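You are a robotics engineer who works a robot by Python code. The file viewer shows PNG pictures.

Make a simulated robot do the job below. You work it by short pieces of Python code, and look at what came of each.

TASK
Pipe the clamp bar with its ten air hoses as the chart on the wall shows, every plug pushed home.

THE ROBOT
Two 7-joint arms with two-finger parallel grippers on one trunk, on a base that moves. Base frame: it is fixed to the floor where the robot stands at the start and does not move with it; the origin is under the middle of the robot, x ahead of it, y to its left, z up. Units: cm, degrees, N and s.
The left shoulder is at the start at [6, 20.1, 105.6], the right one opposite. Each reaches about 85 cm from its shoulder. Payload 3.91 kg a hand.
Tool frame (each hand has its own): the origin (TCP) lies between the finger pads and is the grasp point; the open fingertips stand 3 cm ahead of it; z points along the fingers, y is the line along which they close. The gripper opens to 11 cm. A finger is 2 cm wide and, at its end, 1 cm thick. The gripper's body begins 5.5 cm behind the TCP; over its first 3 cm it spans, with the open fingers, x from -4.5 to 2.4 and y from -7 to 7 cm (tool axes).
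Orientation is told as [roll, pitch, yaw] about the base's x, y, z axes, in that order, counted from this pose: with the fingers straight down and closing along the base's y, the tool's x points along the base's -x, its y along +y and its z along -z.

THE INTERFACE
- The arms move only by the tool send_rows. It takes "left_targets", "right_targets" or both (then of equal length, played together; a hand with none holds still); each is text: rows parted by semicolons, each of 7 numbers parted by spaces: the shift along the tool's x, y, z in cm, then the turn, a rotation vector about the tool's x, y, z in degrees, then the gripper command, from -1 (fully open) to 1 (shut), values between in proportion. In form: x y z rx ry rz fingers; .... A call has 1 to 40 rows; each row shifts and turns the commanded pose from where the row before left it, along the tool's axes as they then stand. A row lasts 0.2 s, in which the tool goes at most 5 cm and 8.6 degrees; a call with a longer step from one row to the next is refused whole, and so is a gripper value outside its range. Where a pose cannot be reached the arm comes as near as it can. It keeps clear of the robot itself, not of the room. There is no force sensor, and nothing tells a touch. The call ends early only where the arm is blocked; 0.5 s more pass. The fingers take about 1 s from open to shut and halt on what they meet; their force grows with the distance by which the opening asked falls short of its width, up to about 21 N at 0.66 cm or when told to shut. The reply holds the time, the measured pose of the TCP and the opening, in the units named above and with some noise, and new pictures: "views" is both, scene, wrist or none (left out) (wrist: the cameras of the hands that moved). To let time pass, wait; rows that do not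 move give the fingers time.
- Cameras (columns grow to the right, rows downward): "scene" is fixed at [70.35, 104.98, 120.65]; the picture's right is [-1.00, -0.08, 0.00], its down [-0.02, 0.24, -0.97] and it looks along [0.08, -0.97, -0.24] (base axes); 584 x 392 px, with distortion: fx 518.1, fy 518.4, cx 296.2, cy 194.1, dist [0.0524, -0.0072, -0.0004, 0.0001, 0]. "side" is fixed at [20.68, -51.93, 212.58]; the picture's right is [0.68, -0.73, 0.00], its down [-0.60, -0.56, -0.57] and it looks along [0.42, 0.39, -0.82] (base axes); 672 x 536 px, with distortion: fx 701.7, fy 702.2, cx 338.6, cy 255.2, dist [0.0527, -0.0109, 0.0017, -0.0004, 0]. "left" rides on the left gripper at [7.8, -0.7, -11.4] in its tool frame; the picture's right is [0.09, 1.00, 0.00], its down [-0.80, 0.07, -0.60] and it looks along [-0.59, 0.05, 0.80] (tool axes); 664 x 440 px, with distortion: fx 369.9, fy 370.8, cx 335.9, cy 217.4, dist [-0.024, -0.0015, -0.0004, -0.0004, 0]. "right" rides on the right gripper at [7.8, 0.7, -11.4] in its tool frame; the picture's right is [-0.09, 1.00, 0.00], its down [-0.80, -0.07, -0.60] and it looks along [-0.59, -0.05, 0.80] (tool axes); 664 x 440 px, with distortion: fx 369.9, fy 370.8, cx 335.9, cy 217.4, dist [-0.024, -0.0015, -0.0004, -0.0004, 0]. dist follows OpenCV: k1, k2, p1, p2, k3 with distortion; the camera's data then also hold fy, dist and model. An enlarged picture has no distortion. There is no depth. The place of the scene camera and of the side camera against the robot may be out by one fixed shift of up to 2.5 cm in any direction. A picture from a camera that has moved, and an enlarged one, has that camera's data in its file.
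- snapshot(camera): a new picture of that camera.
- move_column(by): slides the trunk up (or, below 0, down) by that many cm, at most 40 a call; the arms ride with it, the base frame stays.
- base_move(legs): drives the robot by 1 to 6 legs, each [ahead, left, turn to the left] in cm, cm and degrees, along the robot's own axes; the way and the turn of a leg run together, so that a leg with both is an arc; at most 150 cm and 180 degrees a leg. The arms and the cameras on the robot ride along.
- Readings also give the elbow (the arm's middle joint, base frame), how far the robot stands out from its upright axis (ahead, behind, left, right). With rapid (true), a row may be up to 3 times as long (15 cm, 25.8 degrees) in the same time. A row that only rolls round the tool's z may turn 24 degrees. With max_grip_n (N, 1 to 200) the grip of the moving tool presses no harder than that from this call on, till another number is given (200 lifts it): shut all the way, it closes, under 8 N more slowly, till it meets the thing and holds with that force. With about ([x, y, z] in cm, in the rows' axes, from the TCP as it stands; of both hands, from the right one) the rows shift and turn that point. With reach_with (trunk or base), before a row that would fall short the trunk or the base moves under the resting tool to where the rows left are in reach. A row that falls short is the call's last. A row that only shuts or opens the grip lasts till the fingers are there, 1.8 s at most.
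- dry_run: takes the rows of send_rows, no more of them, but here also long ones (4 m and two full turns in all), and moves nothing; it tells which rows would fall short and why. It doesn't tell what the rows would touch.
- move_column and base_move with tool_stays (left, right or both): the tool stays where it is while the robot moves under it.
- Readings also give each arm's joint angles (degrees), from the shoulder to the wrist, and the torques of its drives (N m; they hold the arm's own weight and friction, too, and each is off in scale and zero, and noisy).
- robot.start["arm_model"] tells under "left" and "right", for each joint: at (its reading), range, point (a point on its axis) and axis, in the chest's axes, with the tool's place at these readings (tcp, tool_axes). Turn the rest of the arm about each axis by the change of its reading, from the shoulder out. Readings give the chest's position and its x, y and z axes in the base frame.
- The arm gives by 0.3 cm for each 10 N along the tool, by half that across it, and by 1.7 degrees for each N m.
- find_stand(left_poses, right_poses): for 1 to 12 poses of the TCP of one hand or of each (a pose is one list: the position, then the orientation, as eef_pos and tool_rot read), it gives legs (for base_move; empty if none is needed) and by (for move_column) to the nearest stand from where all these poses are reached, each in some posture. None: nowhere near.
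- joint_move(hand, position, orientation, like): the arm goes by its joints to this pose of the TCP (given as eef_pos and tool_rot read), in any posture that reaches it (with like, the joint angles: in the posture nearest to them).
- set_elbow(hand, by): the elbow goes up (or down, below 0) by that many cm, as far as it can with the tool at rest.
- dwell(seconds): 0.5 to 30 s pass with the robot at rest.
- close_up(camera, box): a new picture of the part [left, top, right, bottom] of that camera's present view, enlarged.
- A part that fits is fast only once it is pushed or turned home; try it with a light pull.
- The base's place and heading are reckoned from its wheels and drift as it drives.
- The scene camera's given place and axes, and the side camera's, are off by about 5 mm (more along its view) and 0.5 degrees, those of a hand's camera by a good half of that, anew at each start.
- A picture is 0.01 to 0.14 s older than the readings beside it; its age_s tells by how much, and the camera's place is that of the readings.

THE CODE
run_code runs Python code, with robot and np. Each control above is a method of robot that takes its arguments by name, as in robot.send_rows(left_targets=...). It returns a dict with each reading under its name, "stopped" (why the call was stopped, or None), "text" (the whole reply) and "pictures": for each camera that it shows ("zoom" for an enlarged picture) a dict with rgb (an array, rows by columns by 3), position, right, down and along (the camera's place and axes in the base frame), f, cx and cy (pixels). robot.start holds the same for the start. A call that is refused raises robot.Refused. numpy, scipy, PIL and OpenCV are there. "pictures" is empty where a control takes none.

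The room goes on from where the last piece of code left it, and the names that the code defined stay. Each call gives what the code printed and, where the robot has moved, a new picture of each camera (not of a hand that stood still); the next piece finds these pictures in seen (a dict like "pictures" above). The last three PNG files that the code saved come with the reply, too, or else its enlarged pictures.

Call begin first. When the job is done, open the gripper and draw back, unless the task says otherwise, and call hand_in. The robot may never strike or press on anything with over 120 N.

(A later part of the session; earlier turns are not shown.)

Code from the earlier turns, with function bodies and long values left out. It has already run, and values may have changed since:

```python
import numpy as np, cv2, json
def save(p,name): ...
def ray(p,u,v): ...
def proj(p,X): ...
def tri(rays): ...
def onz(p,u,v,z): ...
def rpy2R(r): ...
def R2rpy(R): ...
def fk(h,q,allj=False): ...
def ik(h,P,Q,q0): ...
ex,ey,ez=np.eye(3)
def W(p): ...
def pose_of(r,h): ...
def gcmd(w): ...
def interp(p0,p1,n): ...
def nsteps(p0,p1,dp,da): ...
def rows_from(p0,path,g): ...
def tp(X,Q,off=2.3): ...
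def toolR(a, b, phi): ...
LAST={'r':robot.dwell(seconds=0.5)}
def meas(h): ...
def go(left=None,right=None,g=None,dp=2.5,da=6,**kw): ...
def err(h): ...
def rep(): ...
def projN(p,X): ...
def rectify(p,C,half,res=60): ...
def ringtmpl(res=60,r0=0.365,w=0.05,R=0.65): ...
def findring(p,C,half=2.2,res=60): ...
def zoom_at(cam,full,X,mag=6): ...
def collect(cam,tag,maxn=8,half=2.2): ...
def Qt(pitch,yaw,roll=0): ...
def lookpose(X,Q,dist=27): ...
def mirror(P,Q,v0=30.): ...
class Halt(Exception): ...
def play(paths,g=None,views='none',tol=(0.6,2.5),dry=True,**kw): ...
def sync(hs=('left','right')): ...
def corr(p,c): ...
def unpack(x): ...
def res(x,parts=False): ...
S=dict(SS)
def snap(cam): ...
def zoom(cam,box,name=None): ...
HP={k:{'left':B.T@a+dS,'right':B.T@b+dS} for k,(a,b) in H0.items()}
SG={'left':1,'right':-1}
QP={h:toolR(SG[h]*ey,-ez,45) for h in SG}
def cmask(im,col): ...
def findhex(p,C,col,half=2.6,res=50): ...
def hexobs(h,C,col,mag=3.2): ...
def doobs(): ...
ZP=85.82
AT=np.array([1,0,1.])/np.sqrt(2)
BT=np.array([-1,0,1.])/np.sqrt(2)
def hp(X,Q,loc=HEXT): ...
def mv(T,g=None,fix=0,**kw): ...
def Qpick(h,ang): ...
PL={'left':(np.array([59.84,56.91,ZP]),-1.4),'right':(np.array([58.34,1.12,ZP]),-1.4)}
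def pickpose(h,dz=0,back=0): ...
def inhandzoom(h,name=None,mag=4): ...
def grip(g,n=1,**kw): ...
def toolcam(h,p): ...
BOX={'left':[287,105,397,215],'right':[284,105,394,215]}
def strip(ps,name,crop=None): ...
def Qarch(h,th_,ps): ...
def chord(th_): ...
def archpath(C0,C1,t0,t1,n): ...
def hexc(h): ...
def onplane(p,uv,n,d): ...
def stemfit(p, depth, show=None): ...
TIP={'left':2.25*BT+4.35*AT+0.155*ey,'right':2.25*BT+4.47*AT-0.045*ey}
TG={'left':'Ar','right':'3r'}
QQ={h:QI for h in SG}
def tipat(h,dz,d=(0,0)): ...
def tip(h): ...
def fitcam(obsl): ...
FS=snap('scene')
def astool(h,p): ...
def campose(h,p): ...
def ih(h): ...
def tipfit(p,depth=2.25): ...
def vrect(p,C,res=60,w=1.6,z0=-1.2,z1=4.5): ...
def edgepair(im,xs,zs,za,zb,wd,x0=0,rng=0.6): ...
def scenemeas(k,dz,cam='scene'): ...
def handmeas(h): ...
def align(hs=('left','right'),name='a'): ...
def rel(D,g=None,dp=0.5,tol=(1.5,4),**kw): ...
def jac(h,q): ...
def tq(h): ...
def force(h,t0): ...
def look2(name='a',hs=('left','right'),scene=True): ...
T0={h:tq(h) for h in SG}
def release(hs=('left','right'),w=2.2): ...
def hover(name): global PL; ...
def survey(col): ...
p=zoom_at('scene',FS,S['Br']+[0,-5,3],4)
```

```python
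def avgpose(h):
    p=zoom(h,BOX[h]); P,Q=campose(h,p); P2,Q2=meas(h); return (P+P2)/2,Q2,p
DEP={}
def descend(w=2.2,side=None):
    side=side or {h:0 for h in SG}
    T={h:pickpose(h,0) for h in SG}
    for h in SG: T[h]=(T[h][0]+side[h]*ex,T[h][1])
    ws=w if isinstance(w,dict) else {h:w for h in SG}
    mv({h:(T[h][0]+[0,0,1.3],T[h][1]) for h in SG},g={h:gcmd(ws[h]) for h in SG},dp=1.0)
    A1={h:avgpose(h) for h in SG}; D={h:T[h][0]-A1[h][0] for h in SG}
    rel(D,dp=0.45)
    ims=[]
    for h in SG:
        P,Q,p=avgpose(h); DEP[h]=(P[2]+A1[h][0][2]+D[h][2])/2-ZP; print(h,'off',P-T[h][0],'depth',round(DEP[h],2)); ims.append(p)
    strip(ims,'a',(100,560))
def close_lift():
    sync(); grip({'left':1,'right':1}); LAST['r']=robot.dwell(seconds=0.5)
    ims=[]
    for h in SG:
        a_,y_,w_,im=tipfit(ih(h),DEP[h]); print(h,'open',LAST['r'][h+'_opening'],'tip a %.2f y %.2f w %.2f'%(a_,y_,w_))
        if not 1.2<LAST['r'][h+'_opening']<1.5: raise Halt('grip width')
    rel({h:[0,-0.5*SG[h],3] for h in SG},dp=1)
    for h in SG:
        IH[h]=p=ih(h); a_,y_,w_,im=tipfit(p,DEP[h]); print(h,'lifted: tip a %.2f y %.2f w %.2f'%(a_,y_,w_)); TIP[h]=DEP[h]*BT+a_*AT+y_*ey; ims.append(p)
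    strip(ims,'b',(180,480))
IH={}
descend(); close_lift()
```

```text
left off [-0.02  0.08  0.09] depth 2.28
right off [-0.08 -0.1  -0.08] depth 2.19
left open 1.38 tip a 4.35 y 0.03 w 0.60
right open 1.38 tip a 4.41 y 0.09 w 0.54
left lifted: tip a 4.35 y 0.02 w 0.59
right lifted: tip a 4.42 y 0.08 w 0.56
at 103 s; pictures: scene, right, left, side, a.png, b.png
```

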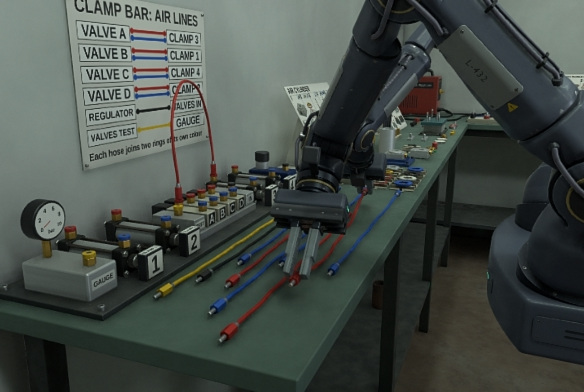

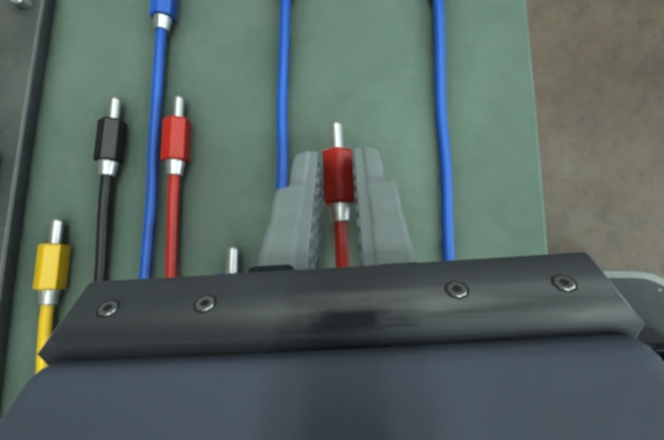

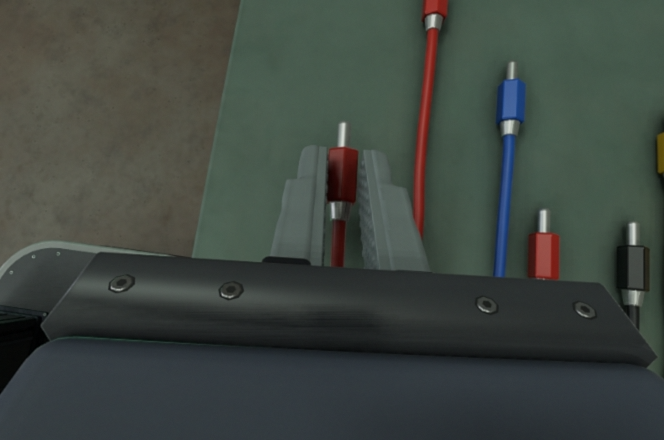

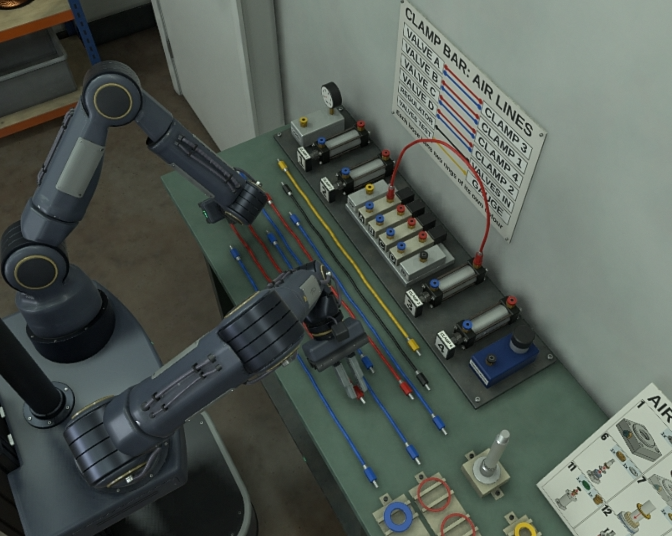

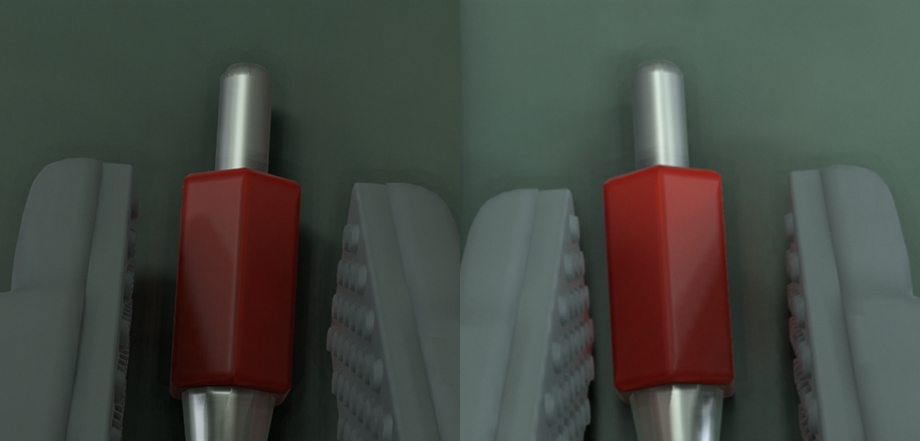

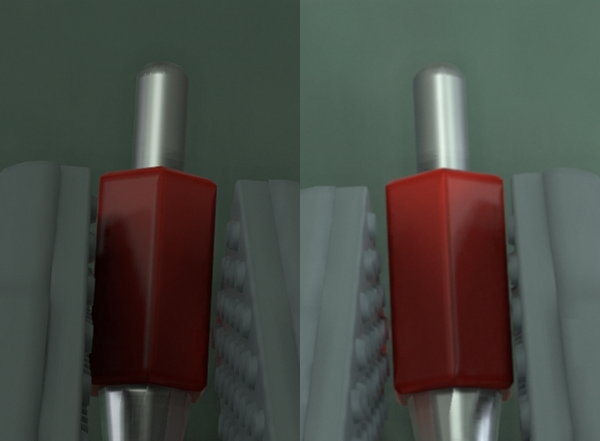

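```python
def arch(vc):
    a,b=hexc('left'),hexc('right'); C=(a+b)/2; C0=np.array([np.clip(C[0],64,72),C[1]*0.6+vc*0.4,98.])
    mv({h:hp(np.r_[hexc(h)[:2],95]-[0,0.2*SG[h],0],meas(h)[1]) for h in SG},dp=1.5)
    mv({h:hp(C0+SG[h]*(chord(0)-0.4)/2*ey,QP[h]) for h in SG},dp=1.5)
    C2=np.array([78,vc,99.]); sync(); play(archpath(C0,C2,0,90,22))
def approach(dz=0.8):
    um=min(S[TG[h]][0] for h in SG)
    mv({h:hp([S[TG[h]][0]-(um-80),S[TG[h]][1],S[TG[h]][2]+4],QQ[h],TIP[h]) for h in SG},dp=2)
    mv({h:tipat(h,3) for h in SG},dp=1.5)
    mv({h:tipat(h,dz) for h in SG},dp=0.8)
TG={'left':'2r','right':'Dr'}
arch(35.5); approach(); rep(); AL=align()
```

```text
left pos [100.35  47.66  97.6 ] err [0.2  0.01 0.19] [ 0.14 -0.   -0.26] open 1.38 q [  3.  64.  17.  45. -54.  34.  26.] elb [ 56.  56. 119.]
right pos [94.24 23.81 97.59] err [0.14 0.01 0.11] [ 0.21  0.3  -0.19] open 1.38 q [ -8.  62.  21.  60. -78.  40.  59.] elb [ 55.   7. 122.]
chest [ 19.94  28.81 105.62] clock 117.2
left 2r ring 0.79 | by cam pose [0.24 0.11 0.76] | by ring [0.54 0.05] | by TCP [0.2  0.01 0.99] | scene e -0.40 (np.float64(20.1), np.float64(17.8), np.float64(0.01)) -> du,dv [0.49 0.05] dz 0.78
right Dr ring 0.86 | by cam pose [0.02 0.02 0.95] | by ring [-0.  0.] | by TCP [0.11 0.02 0.9 ] | scene e -0.08 (np.float64(18.2), np.float64(17.4), np.float64(-0.02)) -> du,dv [0.1 0. ] dz 0.90
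at 117 s; pictures: scene, right, left, side, a.png
```

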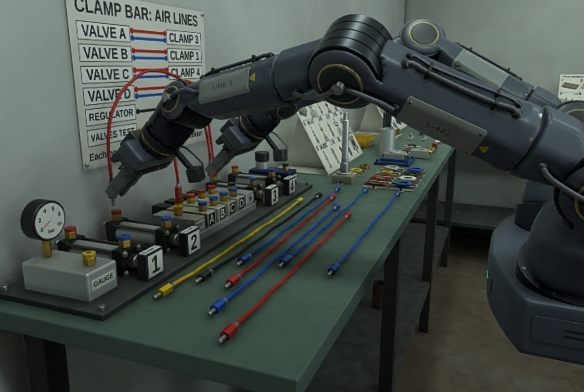

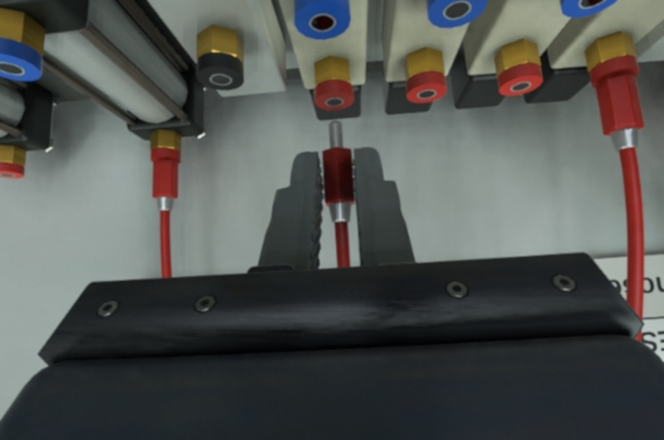

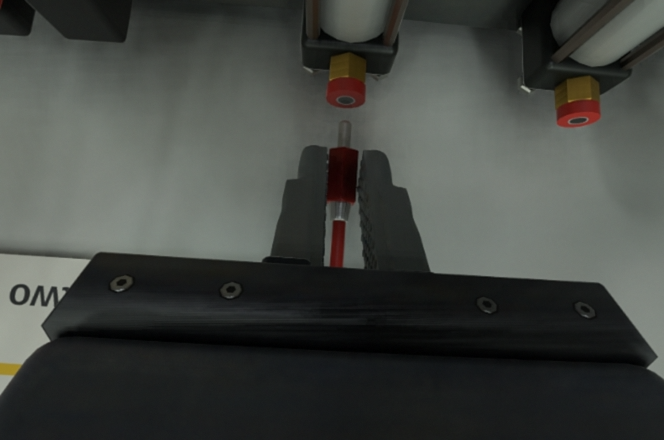

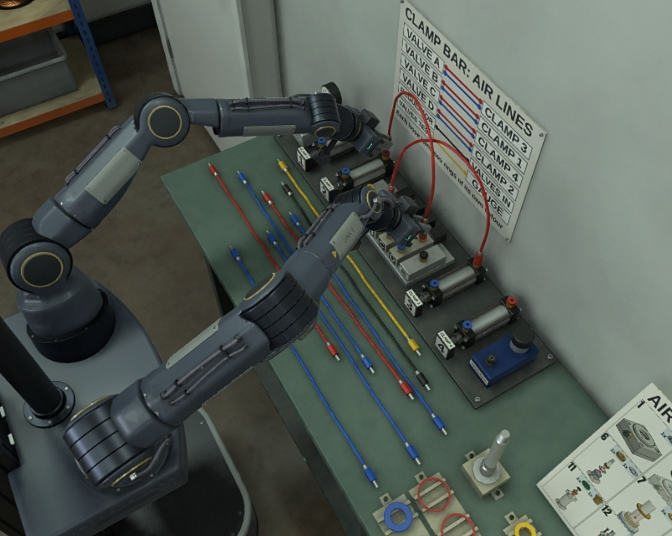

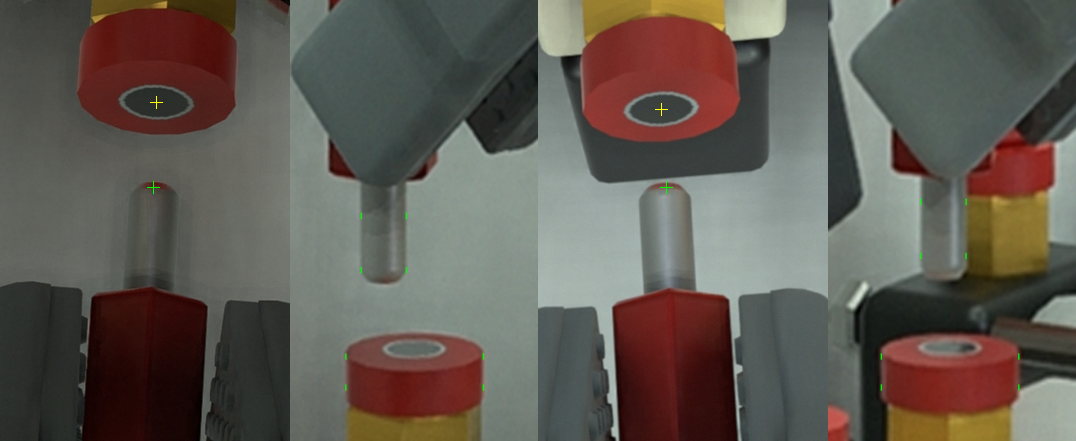

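```python
def refine(hs=('left','right')):
    global AL
    for i in range(3):
        rel({h:[-AL[h]['d'][0],-AL[h]['d'][1],0.35-AL[h]['dz']] for h in hs},dp=0.25)
        AL=align(hs)
        if max(np.linalg.norm(AL[h]['d']) for h in hs)<0.13: return
    raise Halt('not aligned')
def show(tag,hs): print(tag,*['%s %s F %s'%(h,tip(h)-S[TG[h]],force(h,T0[h]).round(1)) for h in hs])
def enter(hs=('left','right')):
    for h in hs: T0[h]=tq(h)
    rel({h:[-AL[h]['d'][0]*0.8,-AL[h]['d'][1]*0.8,0.08-AL[h]['dz']] for h in hs},dp=0.15)
    for i in range(2):
        rel({h:[0,0,-0.33] for h in hs},dp=0.15); show('enter',hs)
        if max(force(h,T0[h])[2] for h in hs)>7.5: look2('b',hs); raise Halt('resistance at entry')
    look2('b',hs)
refine(); enter()
```

```text
left 2r ring 0.76 | by cam pose [-0.1  -0.13  0.39] | by ring [ 0.02 -0.06] | by TCP [-0.33 -0.09  0.41] | scene e 0.02 (np.float64(22.1), np.float64(21.4), np.float64(0.01)) -> du,dv [ 0.03 -0.06] dz 0.38
right Dr ring 0.84 | by cam pose [-0.08  0.    0.45] | by ring [-0.16  0.02] | by TCP [-0.07 -0.02  0.4 ] | scene e 0.05 (np.float64(17.2), np.float64(17.8), np.float64(-0.02)) -> du,dv [-0.06  0.01] dz 0.40
enter left [-0.38 -0.06 -0.12] F [-0.5  0.2  0.7] right [ 0.03 -0.11 -0.19] F [-2.1  0.5  1.8]
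enter left [-0.34 -0.15 -0.21] F [-3.6  0.4  5. ] right [-0.05  0.01 -0.35] F [-2.  -0.3  3.9]
at 121 s; pictures: scene, right, left, side, a.png, b.png
```

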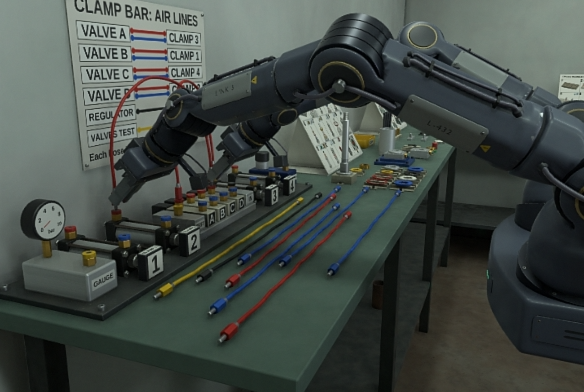

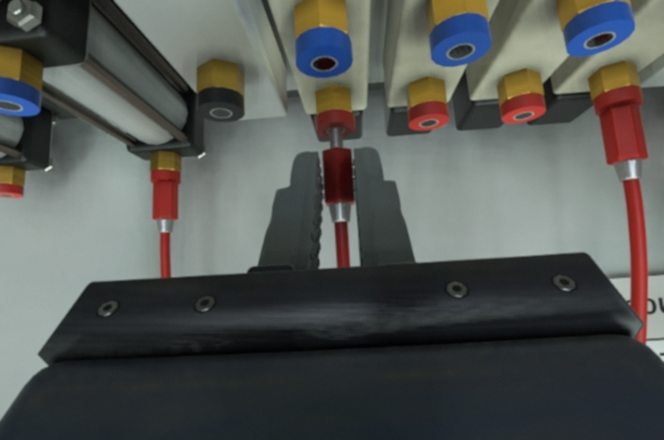

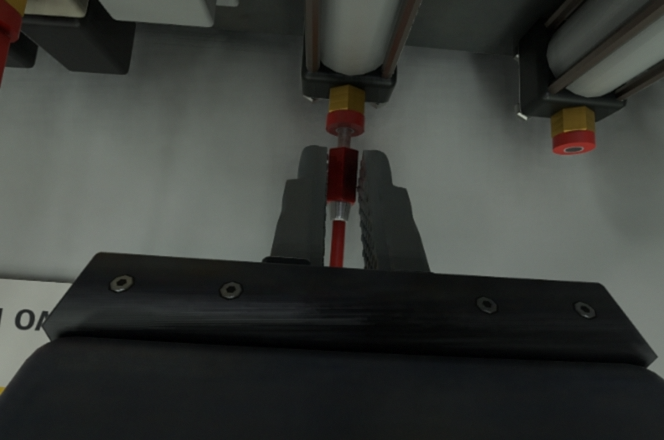

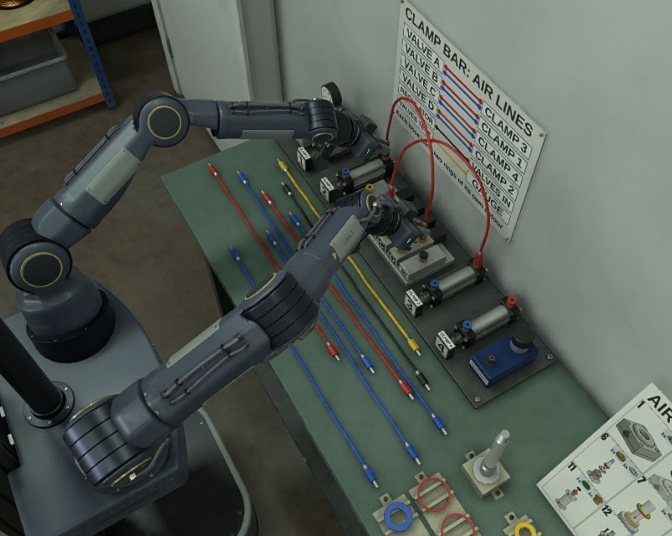

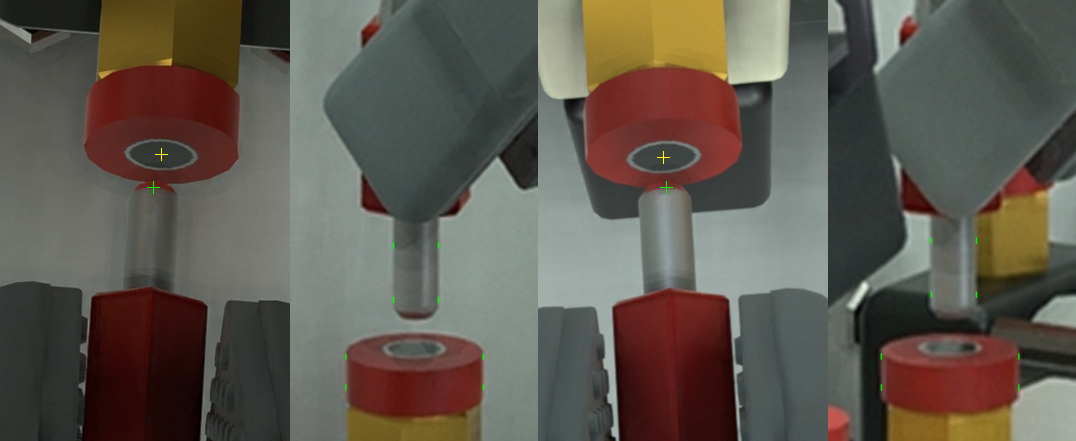

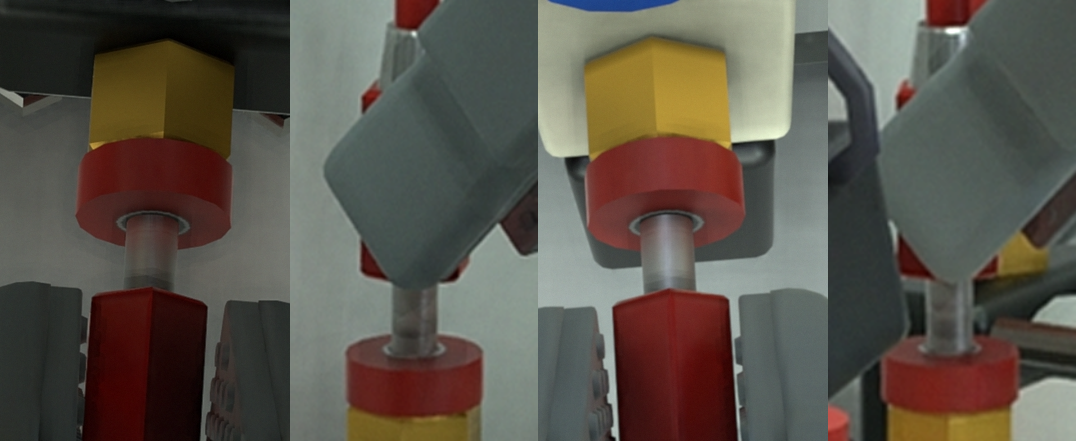

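```python
def push(hs=('left','right'),total=1.85):
    done={h:0 for h in hs}
    for d in (0.4,0.4,0.35,0.25,0.25,0.2):
        act=[h for h in hs if force(h,T0[h])[2]<21]
        if not act: break
        rel({h:[0,0,-d] for h in act},dp=0.12,tol=(2,5)); show('push',hs)
        for h in act: done[h]+=d
    return done
def pull(hs=('left','right')):
    rel({h:[0,0,0.8] for h in hs},dp=0.2,tol=(2,5)); show('ease',hs)
    for i in range(5):
        act=[h for h in hs if force(h,T0[h])[2]>-5.5 and tip(h)[2]-S[TG[h]][2]<-1.0]
        if not act: break
        rel({h:[0,0,0.2] for h in act},dp=0.1,tol=(2,5))
    show('pull',hs); look2('c',hs)
    ok=all(force(h,T0[h])[2]<-4.5 and tip(h)[2]-S[TG[h]][2]<-1.1 for h in hs); print('held' if ok else 'NOT HELD')
    rel({h:[0,0,-0.3] for h in hs},dp=0.15,tol=(2,5)); return ok
push(); pull()
```

```text
push left [-0.41 -0.06 -0.76] F [-2.5  0.5  5.7] right [-0.12 -0.03 -0.87] F [-1.6 -0.2  4.8]
push left [-0.43 -0.15 -0.82] F [-0.1  1.1  7.6] right [ 0.01 -0.1  -0.99] F [-1.8 -0.4  8.9]
push left [-0.2  -0.1  -0.88] F [-0.8  1.2 11.5] right [-0.1  -0.04 -0.9 ] F [-5.3 -1.1 12.2]
push left [-0.27 -0.05 -0.88] F [-1.7  1.  12.9] right [-0.13  0.12 -1.45] F [-4.4 -0.7 10.1]
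push left [-0.28 -0.   -1.32] F [-0.3  1.1 11.2] right [-0.12  0.12 -1.45] F [-4.7 -1.  12.1]
push left [-0.28  0.01 -1.32] F [-2.7  1.2 15.2] right [-0.12  0.11 -1.46] F [-5.9 -1.6 15.8]
ease left [-0.31 -0.   -1.33] F [1.3 0.6 3. ] right [-0.13  0.12 -1.45] F [-1.4 -0.1  2.9]
pull left [-0.39 -0.05 -1.12] F [  0.2   0.5 -10.5] right [-0.02 -0.02 -1.46] F [-2.8  0.5 -9.1]
held
at 132 s; pictures: scene, right, left, side, c.png
```

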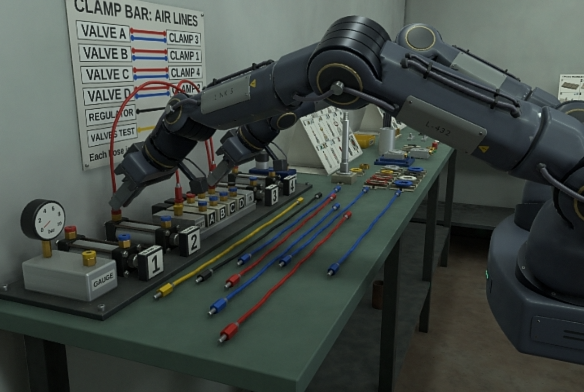

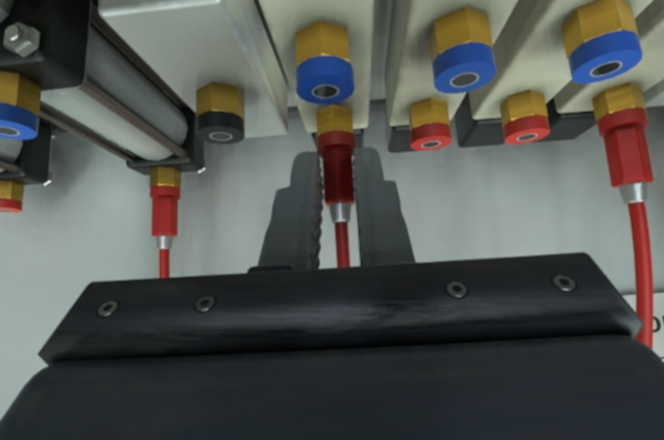

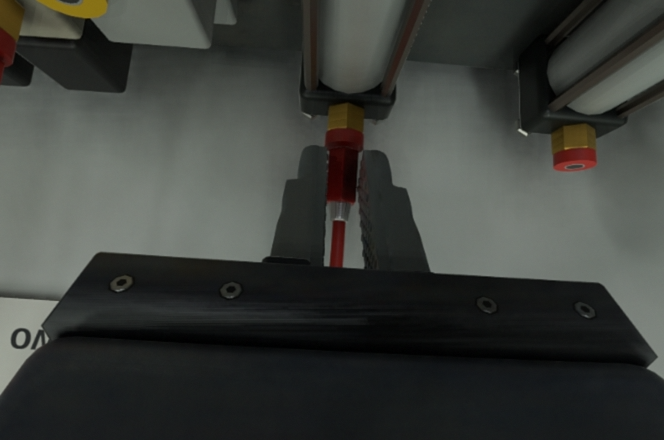

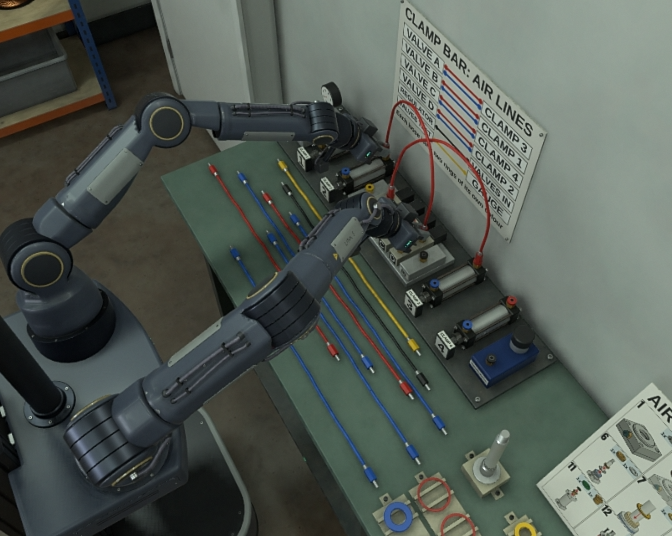

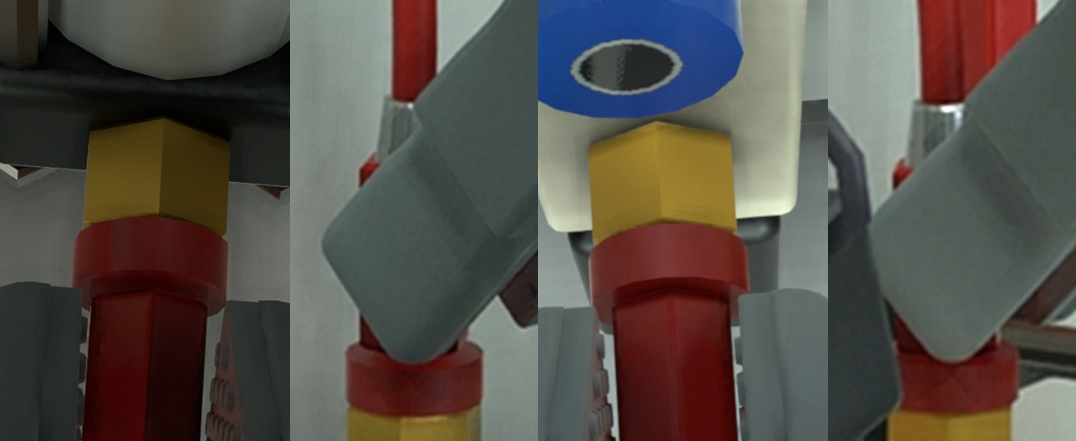

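```python
HEXT=np.array([-0.23,0,2.93])+0.07*AT
release(); hover('r2'); survey('r'); rep()
FS=snap('scene'); FD=snap('side')
print('gauge dial',tri([ray(FS,49,220),ray(FD,328,96)]),'top',tri([ray(FS,49,199),ray(FD,328,83)]))
p=zoom_at('side',FD,S['G']+[5,0,3],6); save(p,'b.png')
```

```text
left [67.68 68.86 85.82] 0.1 [1.33 2.45] shift [ 0.08 -0.13  0.  ]
right [67.7  13.05 85.82] 0.1 [1.31 2.44] shift [-0.13  0.02  0.  ]
left pos [67.73 66.98 92.18] err [ 0.12 -0.11  0.13] [ 0.2  -0.14  0.02] open 3.49 q [  7.  39.   4. 100. -78.  71. -44.] elb [ 47.  60. 129.]
right pos [67.9  15.01 92.01] err [ 0.08  0.06 -0.04] [ 0.1   0.07 -0.41] open 3.48 q [-13.  58.  19.  87. -67.  94. -27.] elb [ 53.   8. 125.]
chest [ 19.77  28.73 105.42] clock 143.4
gauge dial (array([98.12, 66.74, 96.34]), [0.09, 0.09]) top (array([98.05, 66.77, 99.8 ]), [0.49, 0.49])
at 143 s; pictures: scene, right, left, side, a.png, b.png
```

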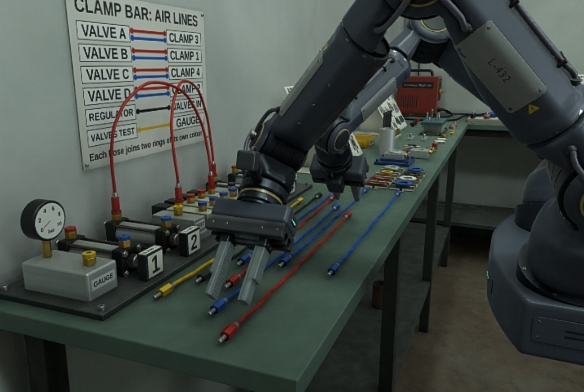

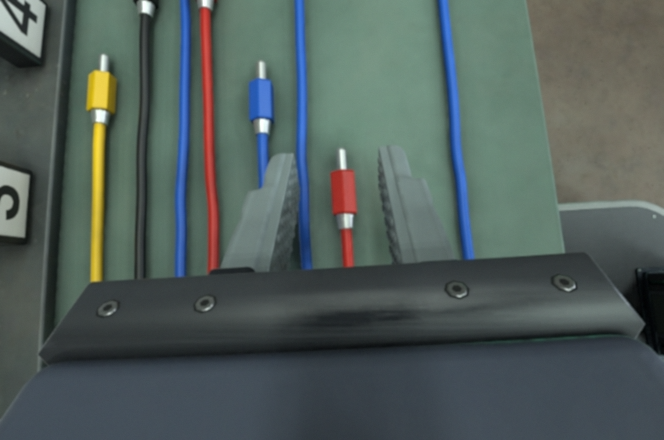

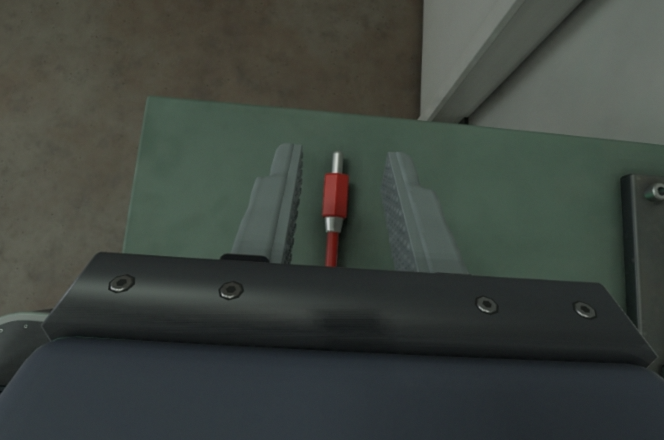

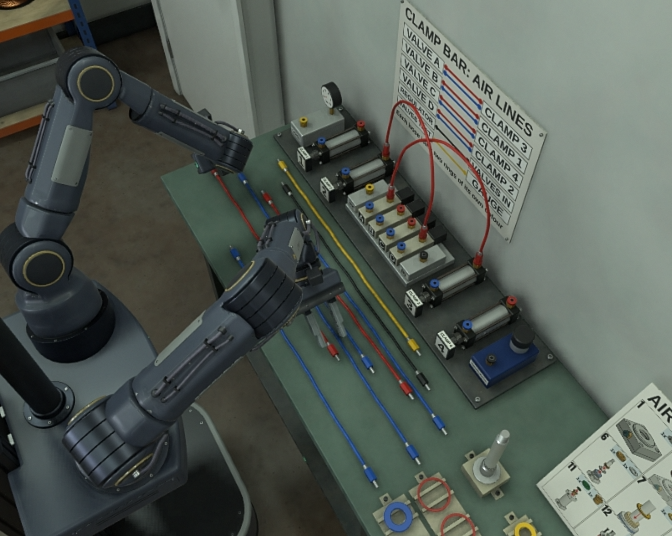

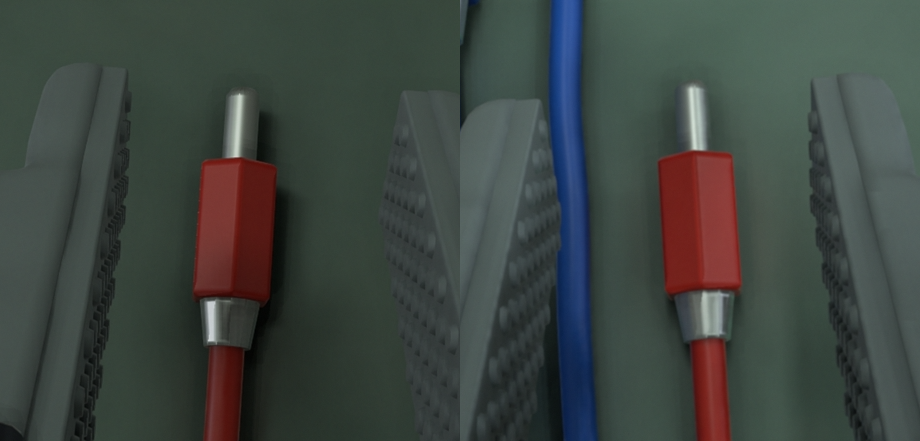

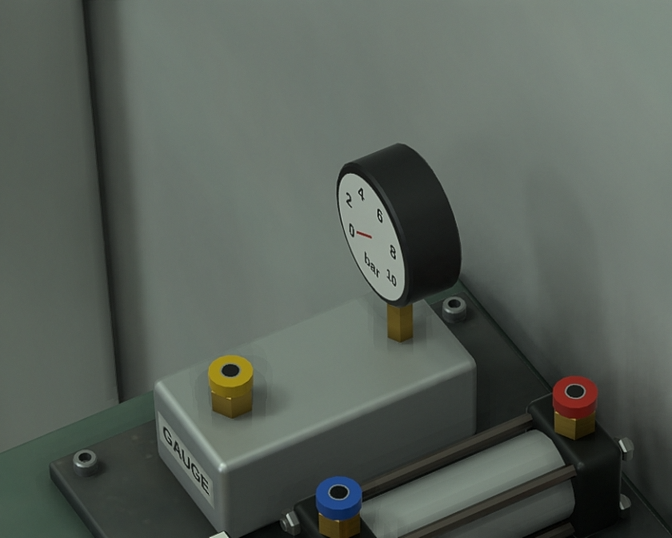

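```python
def descend(w=2.2,side=None):
    side=side or {h:0 for h in SG}
    T={h:pickpose(h,0) for h in SG}
    ws=w if isinstance(w,dict) else {h:w for h in SG}
    mv({h:(T[h][0]+[side[h],0,1.4],T[h][1]) for h in SG},g={h:gcmd(ws[h]) for h in SG},dp=1.0)
    A1={h:avgpose(h) for h in SG}; D={}
    for h in SG:
        P,Q,p=A1[h]; a_,y_,w_,_=tipfit(astool(h,p),P[2]-ZP)
        Dp=T[h][0]+side[h]*ex-P
        Dv=Q@((a_-4.47)*AT+(y_-0.06)*ey)+side[h]*ex; Dv[2]=Dp[2]
        print(h,'by pose',Dp,'by picture',Dv,'w',w_)
        D[h]=Dv if np.linalg.norm(Dv-Dp)<0.35 and 0.5<w_<0.66 else Dp
    rel({h:D[h]*[1,1,0] +[0,0,-0.15] for h in SG},dp=0.3)
    rel({h:[0,0,D[h][2]+0.15] for h in SG},dp=0.4)
    ims=[]
    for h in SG:
        P,Q,p=avgpose(h); DEP[h]=(P[2]+A1[h][0][2]+D[h][2])/2-ZP; print(h,'off',P-T[h][0],'depth',round(DEP[h],2)); ims.append(p)
    strip(ims,'a',(60,600))
descend({'left':2.2,'right':1.95},{'left':0,'right':-0.13})
```

```text
left by pose [ 0.01  0.01 -1.31] by picture [ 0.05 -0.03 -1.31] w 0.57
right by pose [ 0.03  0.03 -1.4 ] by picture [ 0.07 -0.06 -1.4 ] w 0.48
left off [-0.   -0.09  0.1 ] depth 2.29
right off [-0.07  0.08 -0.05] depth 2.21
at 146 s; pictures: scene, right, left, side, a.png
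```

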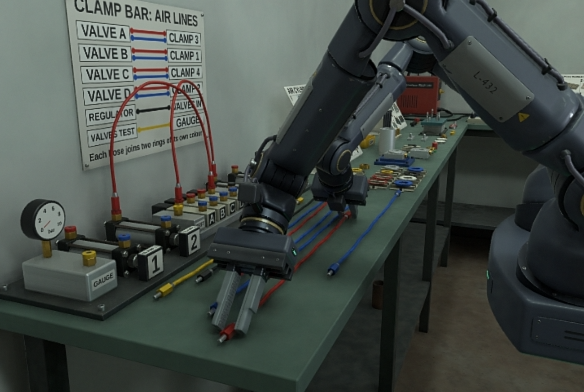

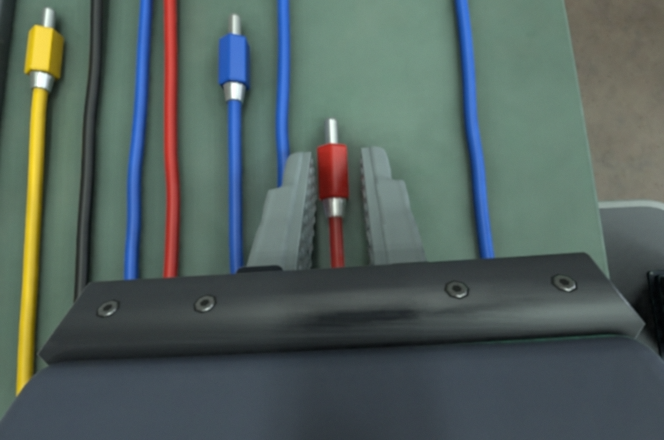

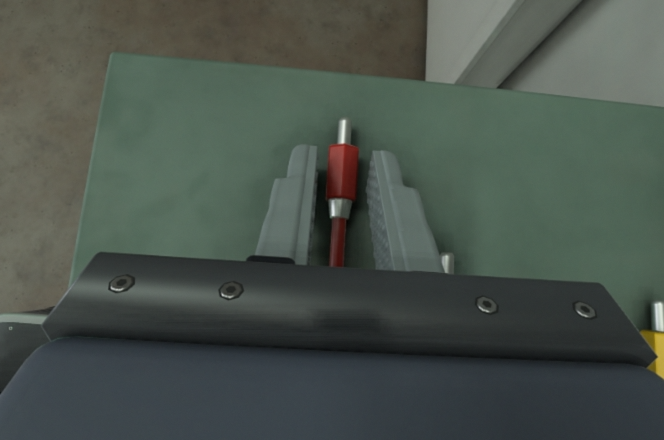

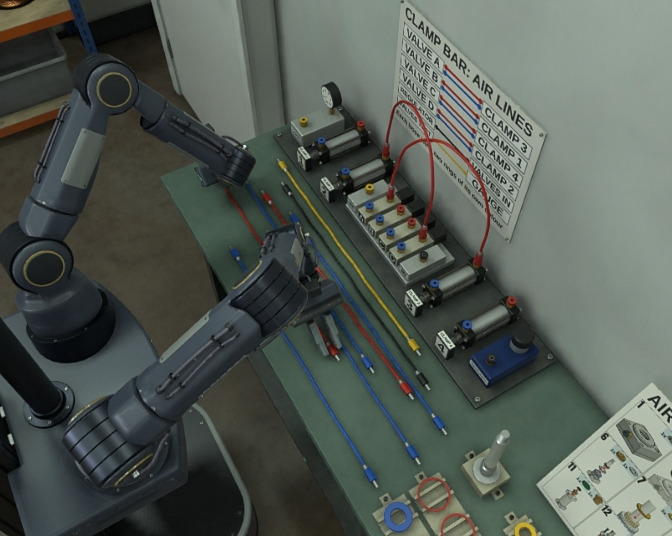

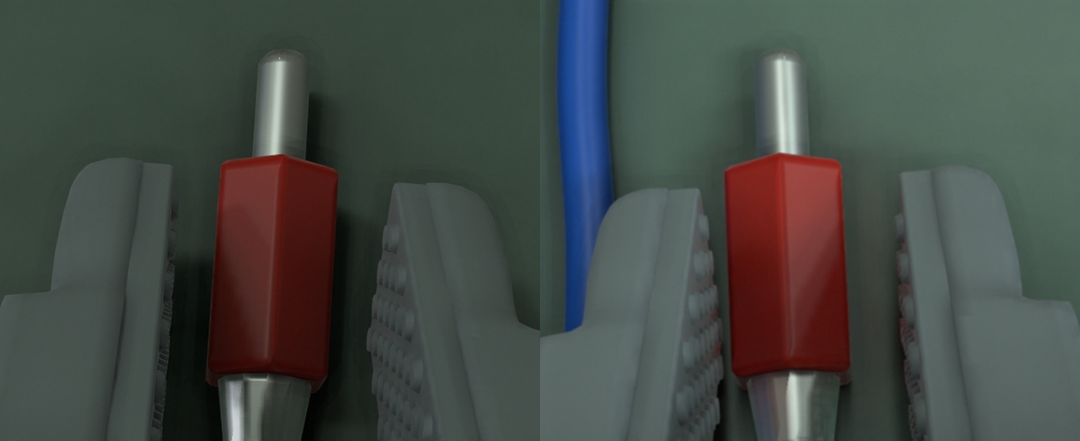

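```python
close_lift()
TG={'left':'1r','right':'Br'}
arch(44); approach(1.0); rep(); AL=align()
p=zoom_at('scene',FS,S['1r']+[-3,3,5],4); save(p,'c.png')
```

```text
left open 1.39 tip a 4.49 y 0.01 w 0.58
right open 1.38 tip a 4.60 y 0.12 w 0.48
left lifted: tip a 4.50 y 0.02 w 0.58
right lifted: tip a 4.60 y 0.10 w 0.53
left pos [100.3   58.84  97.53] err [ 0.1   0.14 -0.23] [-0.07 -0.    0.03] open 1.39 q [  8.  61.   1.  41. -19.  31.  -3.] elb [ 55.  58. 120.]
right pos [94.22 32.09 98.06] err [ 0.09 -0.08  0.2 ] [-0.07 -0.    0.13] open 1.37 q [-15.  70.  25.  48. -81.  48.  59.] elb [ 56.  12. 120.]
chest [ 19.89  28.78 105.69] clock 164.0
left 1r ring 0.8 | by cam pose [0.15 0.25 0.68] | by ring [0.34 0.29] | by TCP [0.1  0.13 0.77] | scene e -0.50 (np.float64(23.3), np.float64(25.0), np.float64(0.06)) -> du,dv [0.42 0.29] dz 0.65
right Br ring 0.85 | by cam pose [0.36 0.08 1.23] | by ring [0.13 0.02] | by TCP [ 0.09 -0.08  1.2 ] | scene e -0.32 (np.float64(12.6), np.float64(30.8), np.float64(-0.03)) -> du,dv [0.38 0.01] dz 1.10
at 164 s; pictures: scene, right, left, side, b.png, a.png, c.png
```

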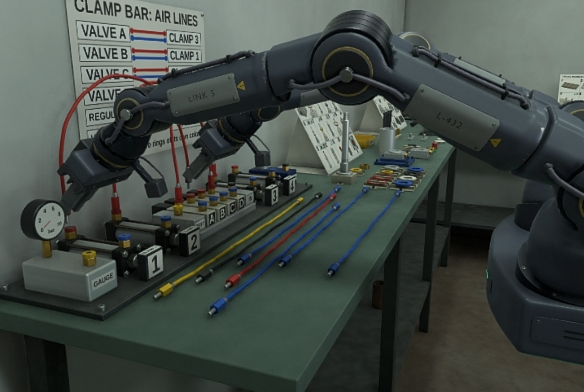

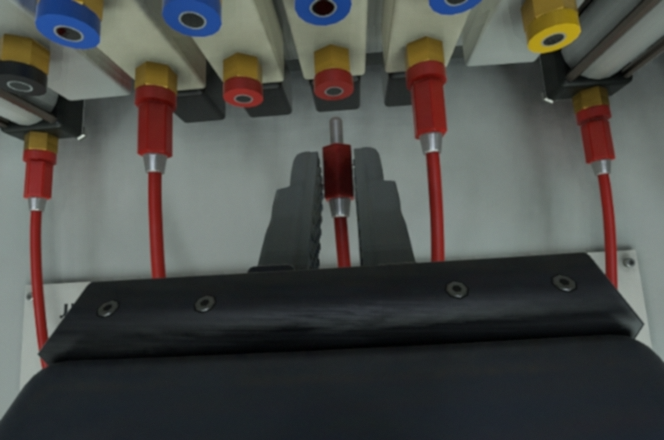

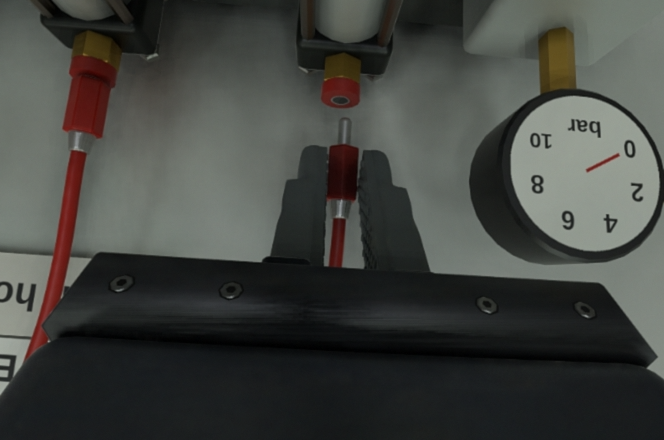

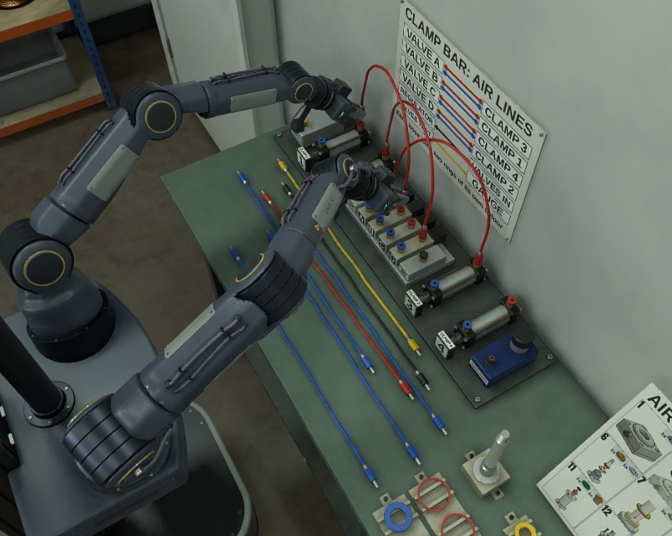

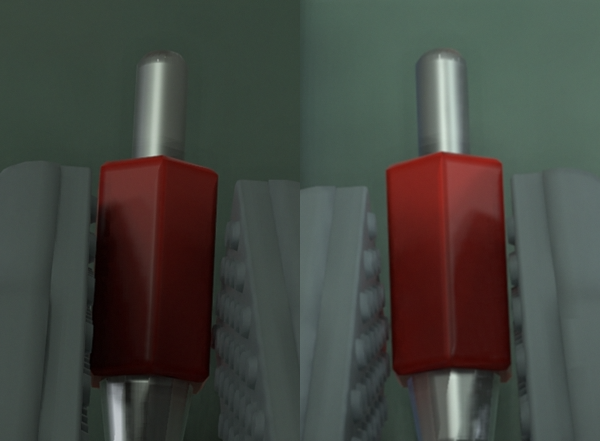

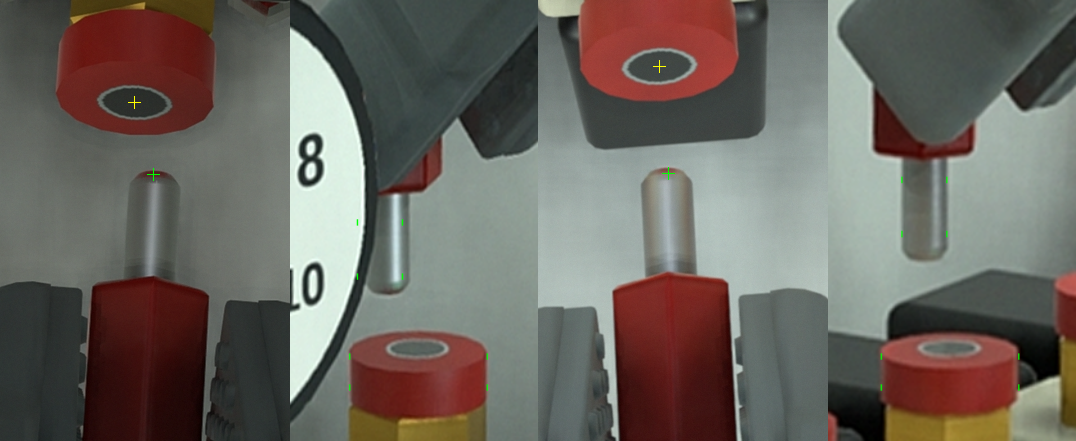

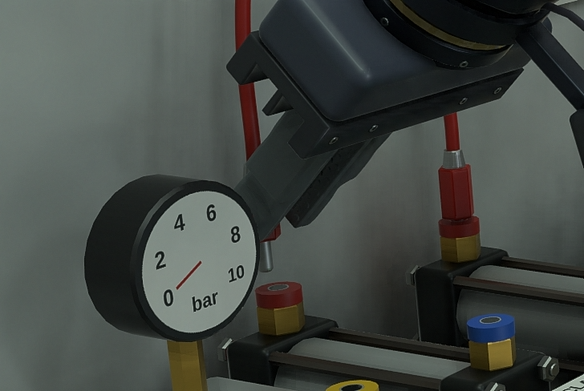

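```python
RNG=[0.6]
def scenemeas(k,dz,cam='scene'):
    p=zoom_at(cam,FS,S[k]+[0,0,1.5]); im,xs,zs,n=vrect(p,S[k])
    cx,s1=edgepair(im,xs,zs,-0.5,-0.1,1.79,0,0.12); sx,s2=edgepair(im,xs,zs,dz+0.25,dz+0.95,0.58,cx,RNG[0])
    v=np.clip(im.astype(float)*1.7,0,255).astype(np.uint8)
    for x,wd,za,zb in((cx,1.79,-0.5,-0.1),(sx,0.58,dz+0.25,dz+0.95)):
        for e in(-wd/2,wd/2):
            c=int(round(np.interp(x+e,xs,np.arange(len(xs)))))
            for z in(za,zb): r=int(np.argmin(abs(zs-z))); v[max(r-2,0):r+3,c]=(0,255,0)
    return n,sx-cx,(round(float(s1),1),round(float(s2),1),round(float(cx),2)),v
AL['left']['d'][0]=0.3
RNG[0]=0.2
refine()
```

```text
left 1r ring 0.76 | by cam pose [-0.05 -0.16  0.33] | by ring [ 0.02 -0.07] | by TCP [-0.25 -0.12  0.3 ] | scene e 0.03 (23.3, 19.4, 0.06) -> du,dv [ 0.03 -0.07] dz 0.32
right Br ring 0.82 | by cam pose [-0.23  0.15  0.5 ] | by ring [-0.41  0.02] | by TCP [-0.32 -0.04  0.49] | scene e 0.06 (11.8, 22.9, -0.03) -> du,dv [-0.07  0.01] dz 0.35
at 165 s; pictures: scene, right, left, side, a.png
```

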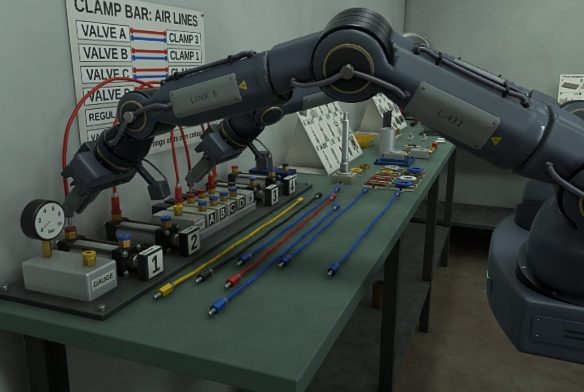

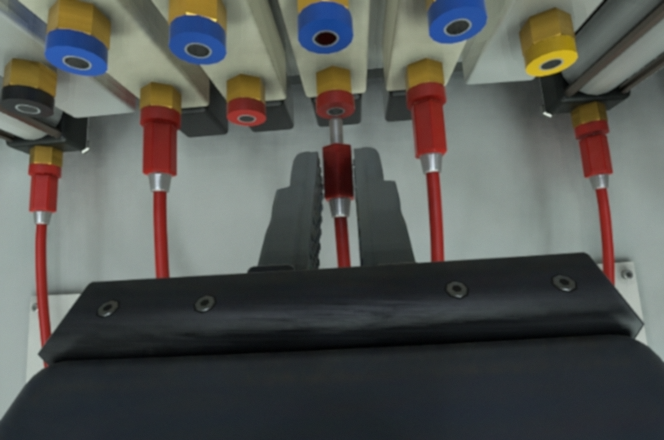

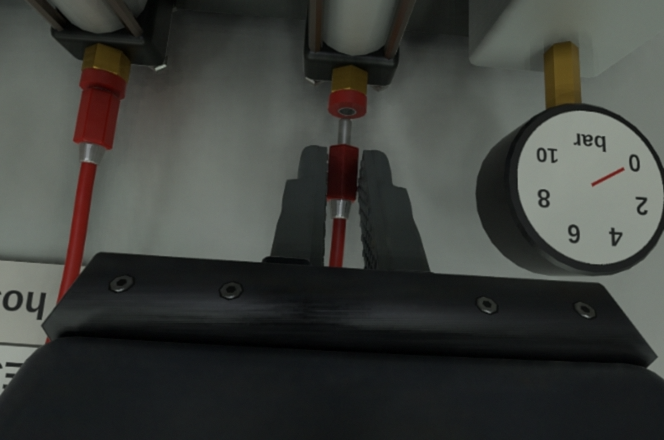

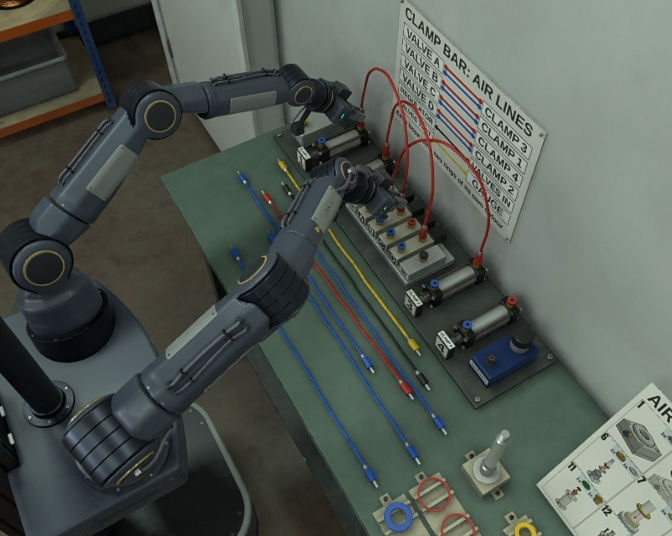

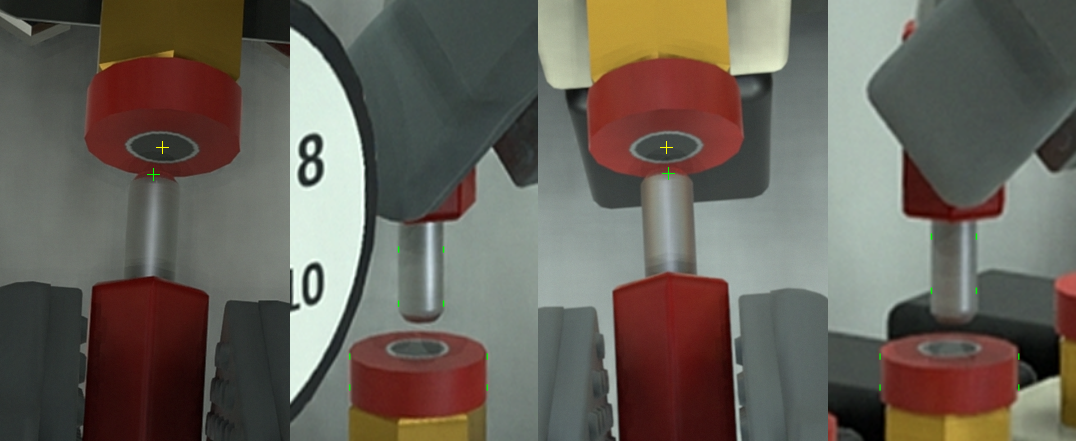

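```python
enter(); push(); pull()
```

```text
enter left [-0.31 -0.04 -0.16] F [ 0.8 -0.1 -0.2] right [-0.28  0.02 -0.03] F [-0.6 -0.1  0.7]
enter left [-0.14 -0.   -0.31] F [ 0.7 -1.   2.8] right [-0.18 -0.03 -0.36] F [0.5 0.3 3.8]
push left [-0.21 -0.06 -0.81] F [ 3.  -0.5  3.6] right [-0.13  0.04 -0.63] F [0.9 1.5 4. ]
push left [-0.21 -0.12 -0.89] F [-0.3 -0.5  7.8] right [-0.28  0.01 -0.78] F [0.1 0.4 8.4]
push left [-0.13 -0.01 -1.07] F [ 0.6 -0.2 10.4] right [-0.11  0.11 -1.04] F [ 0.3  0.5 11.8]
push left [-0.09 -0.07 -1.32] F [ 0.  -0.3 10.8] right [-0.29  0.08 -1.37] F [ 1.7  1.  10. ]
push left [-0.04 -0.13 -1.41] F [-0.5 -0.5 11.2] right [-0.27  0.1  -1.41] F [ 0.4  1.6 11.6]
push left [-0.03 -0.13 -1.42] F [-2.2 -0.4 14.3] right [-0.2  -0.04 -1.36] F [-0.3  0.1 15.6]
ease left [-0.04 -0.13 -1.43] F [4.  0.2 3.1] right [-0.22 -0.06 -1.36] F [0.6 1.9 4.7]
pull left [-0.2  -0.17 -1.41] F [  1.2  -1.4 -10.6] right [-0.29  0.05 -1.23] F [ -1.    0.1 -10.1]
held
at 178 s; pictures: scene, right, left, side, b.png, c.png
```

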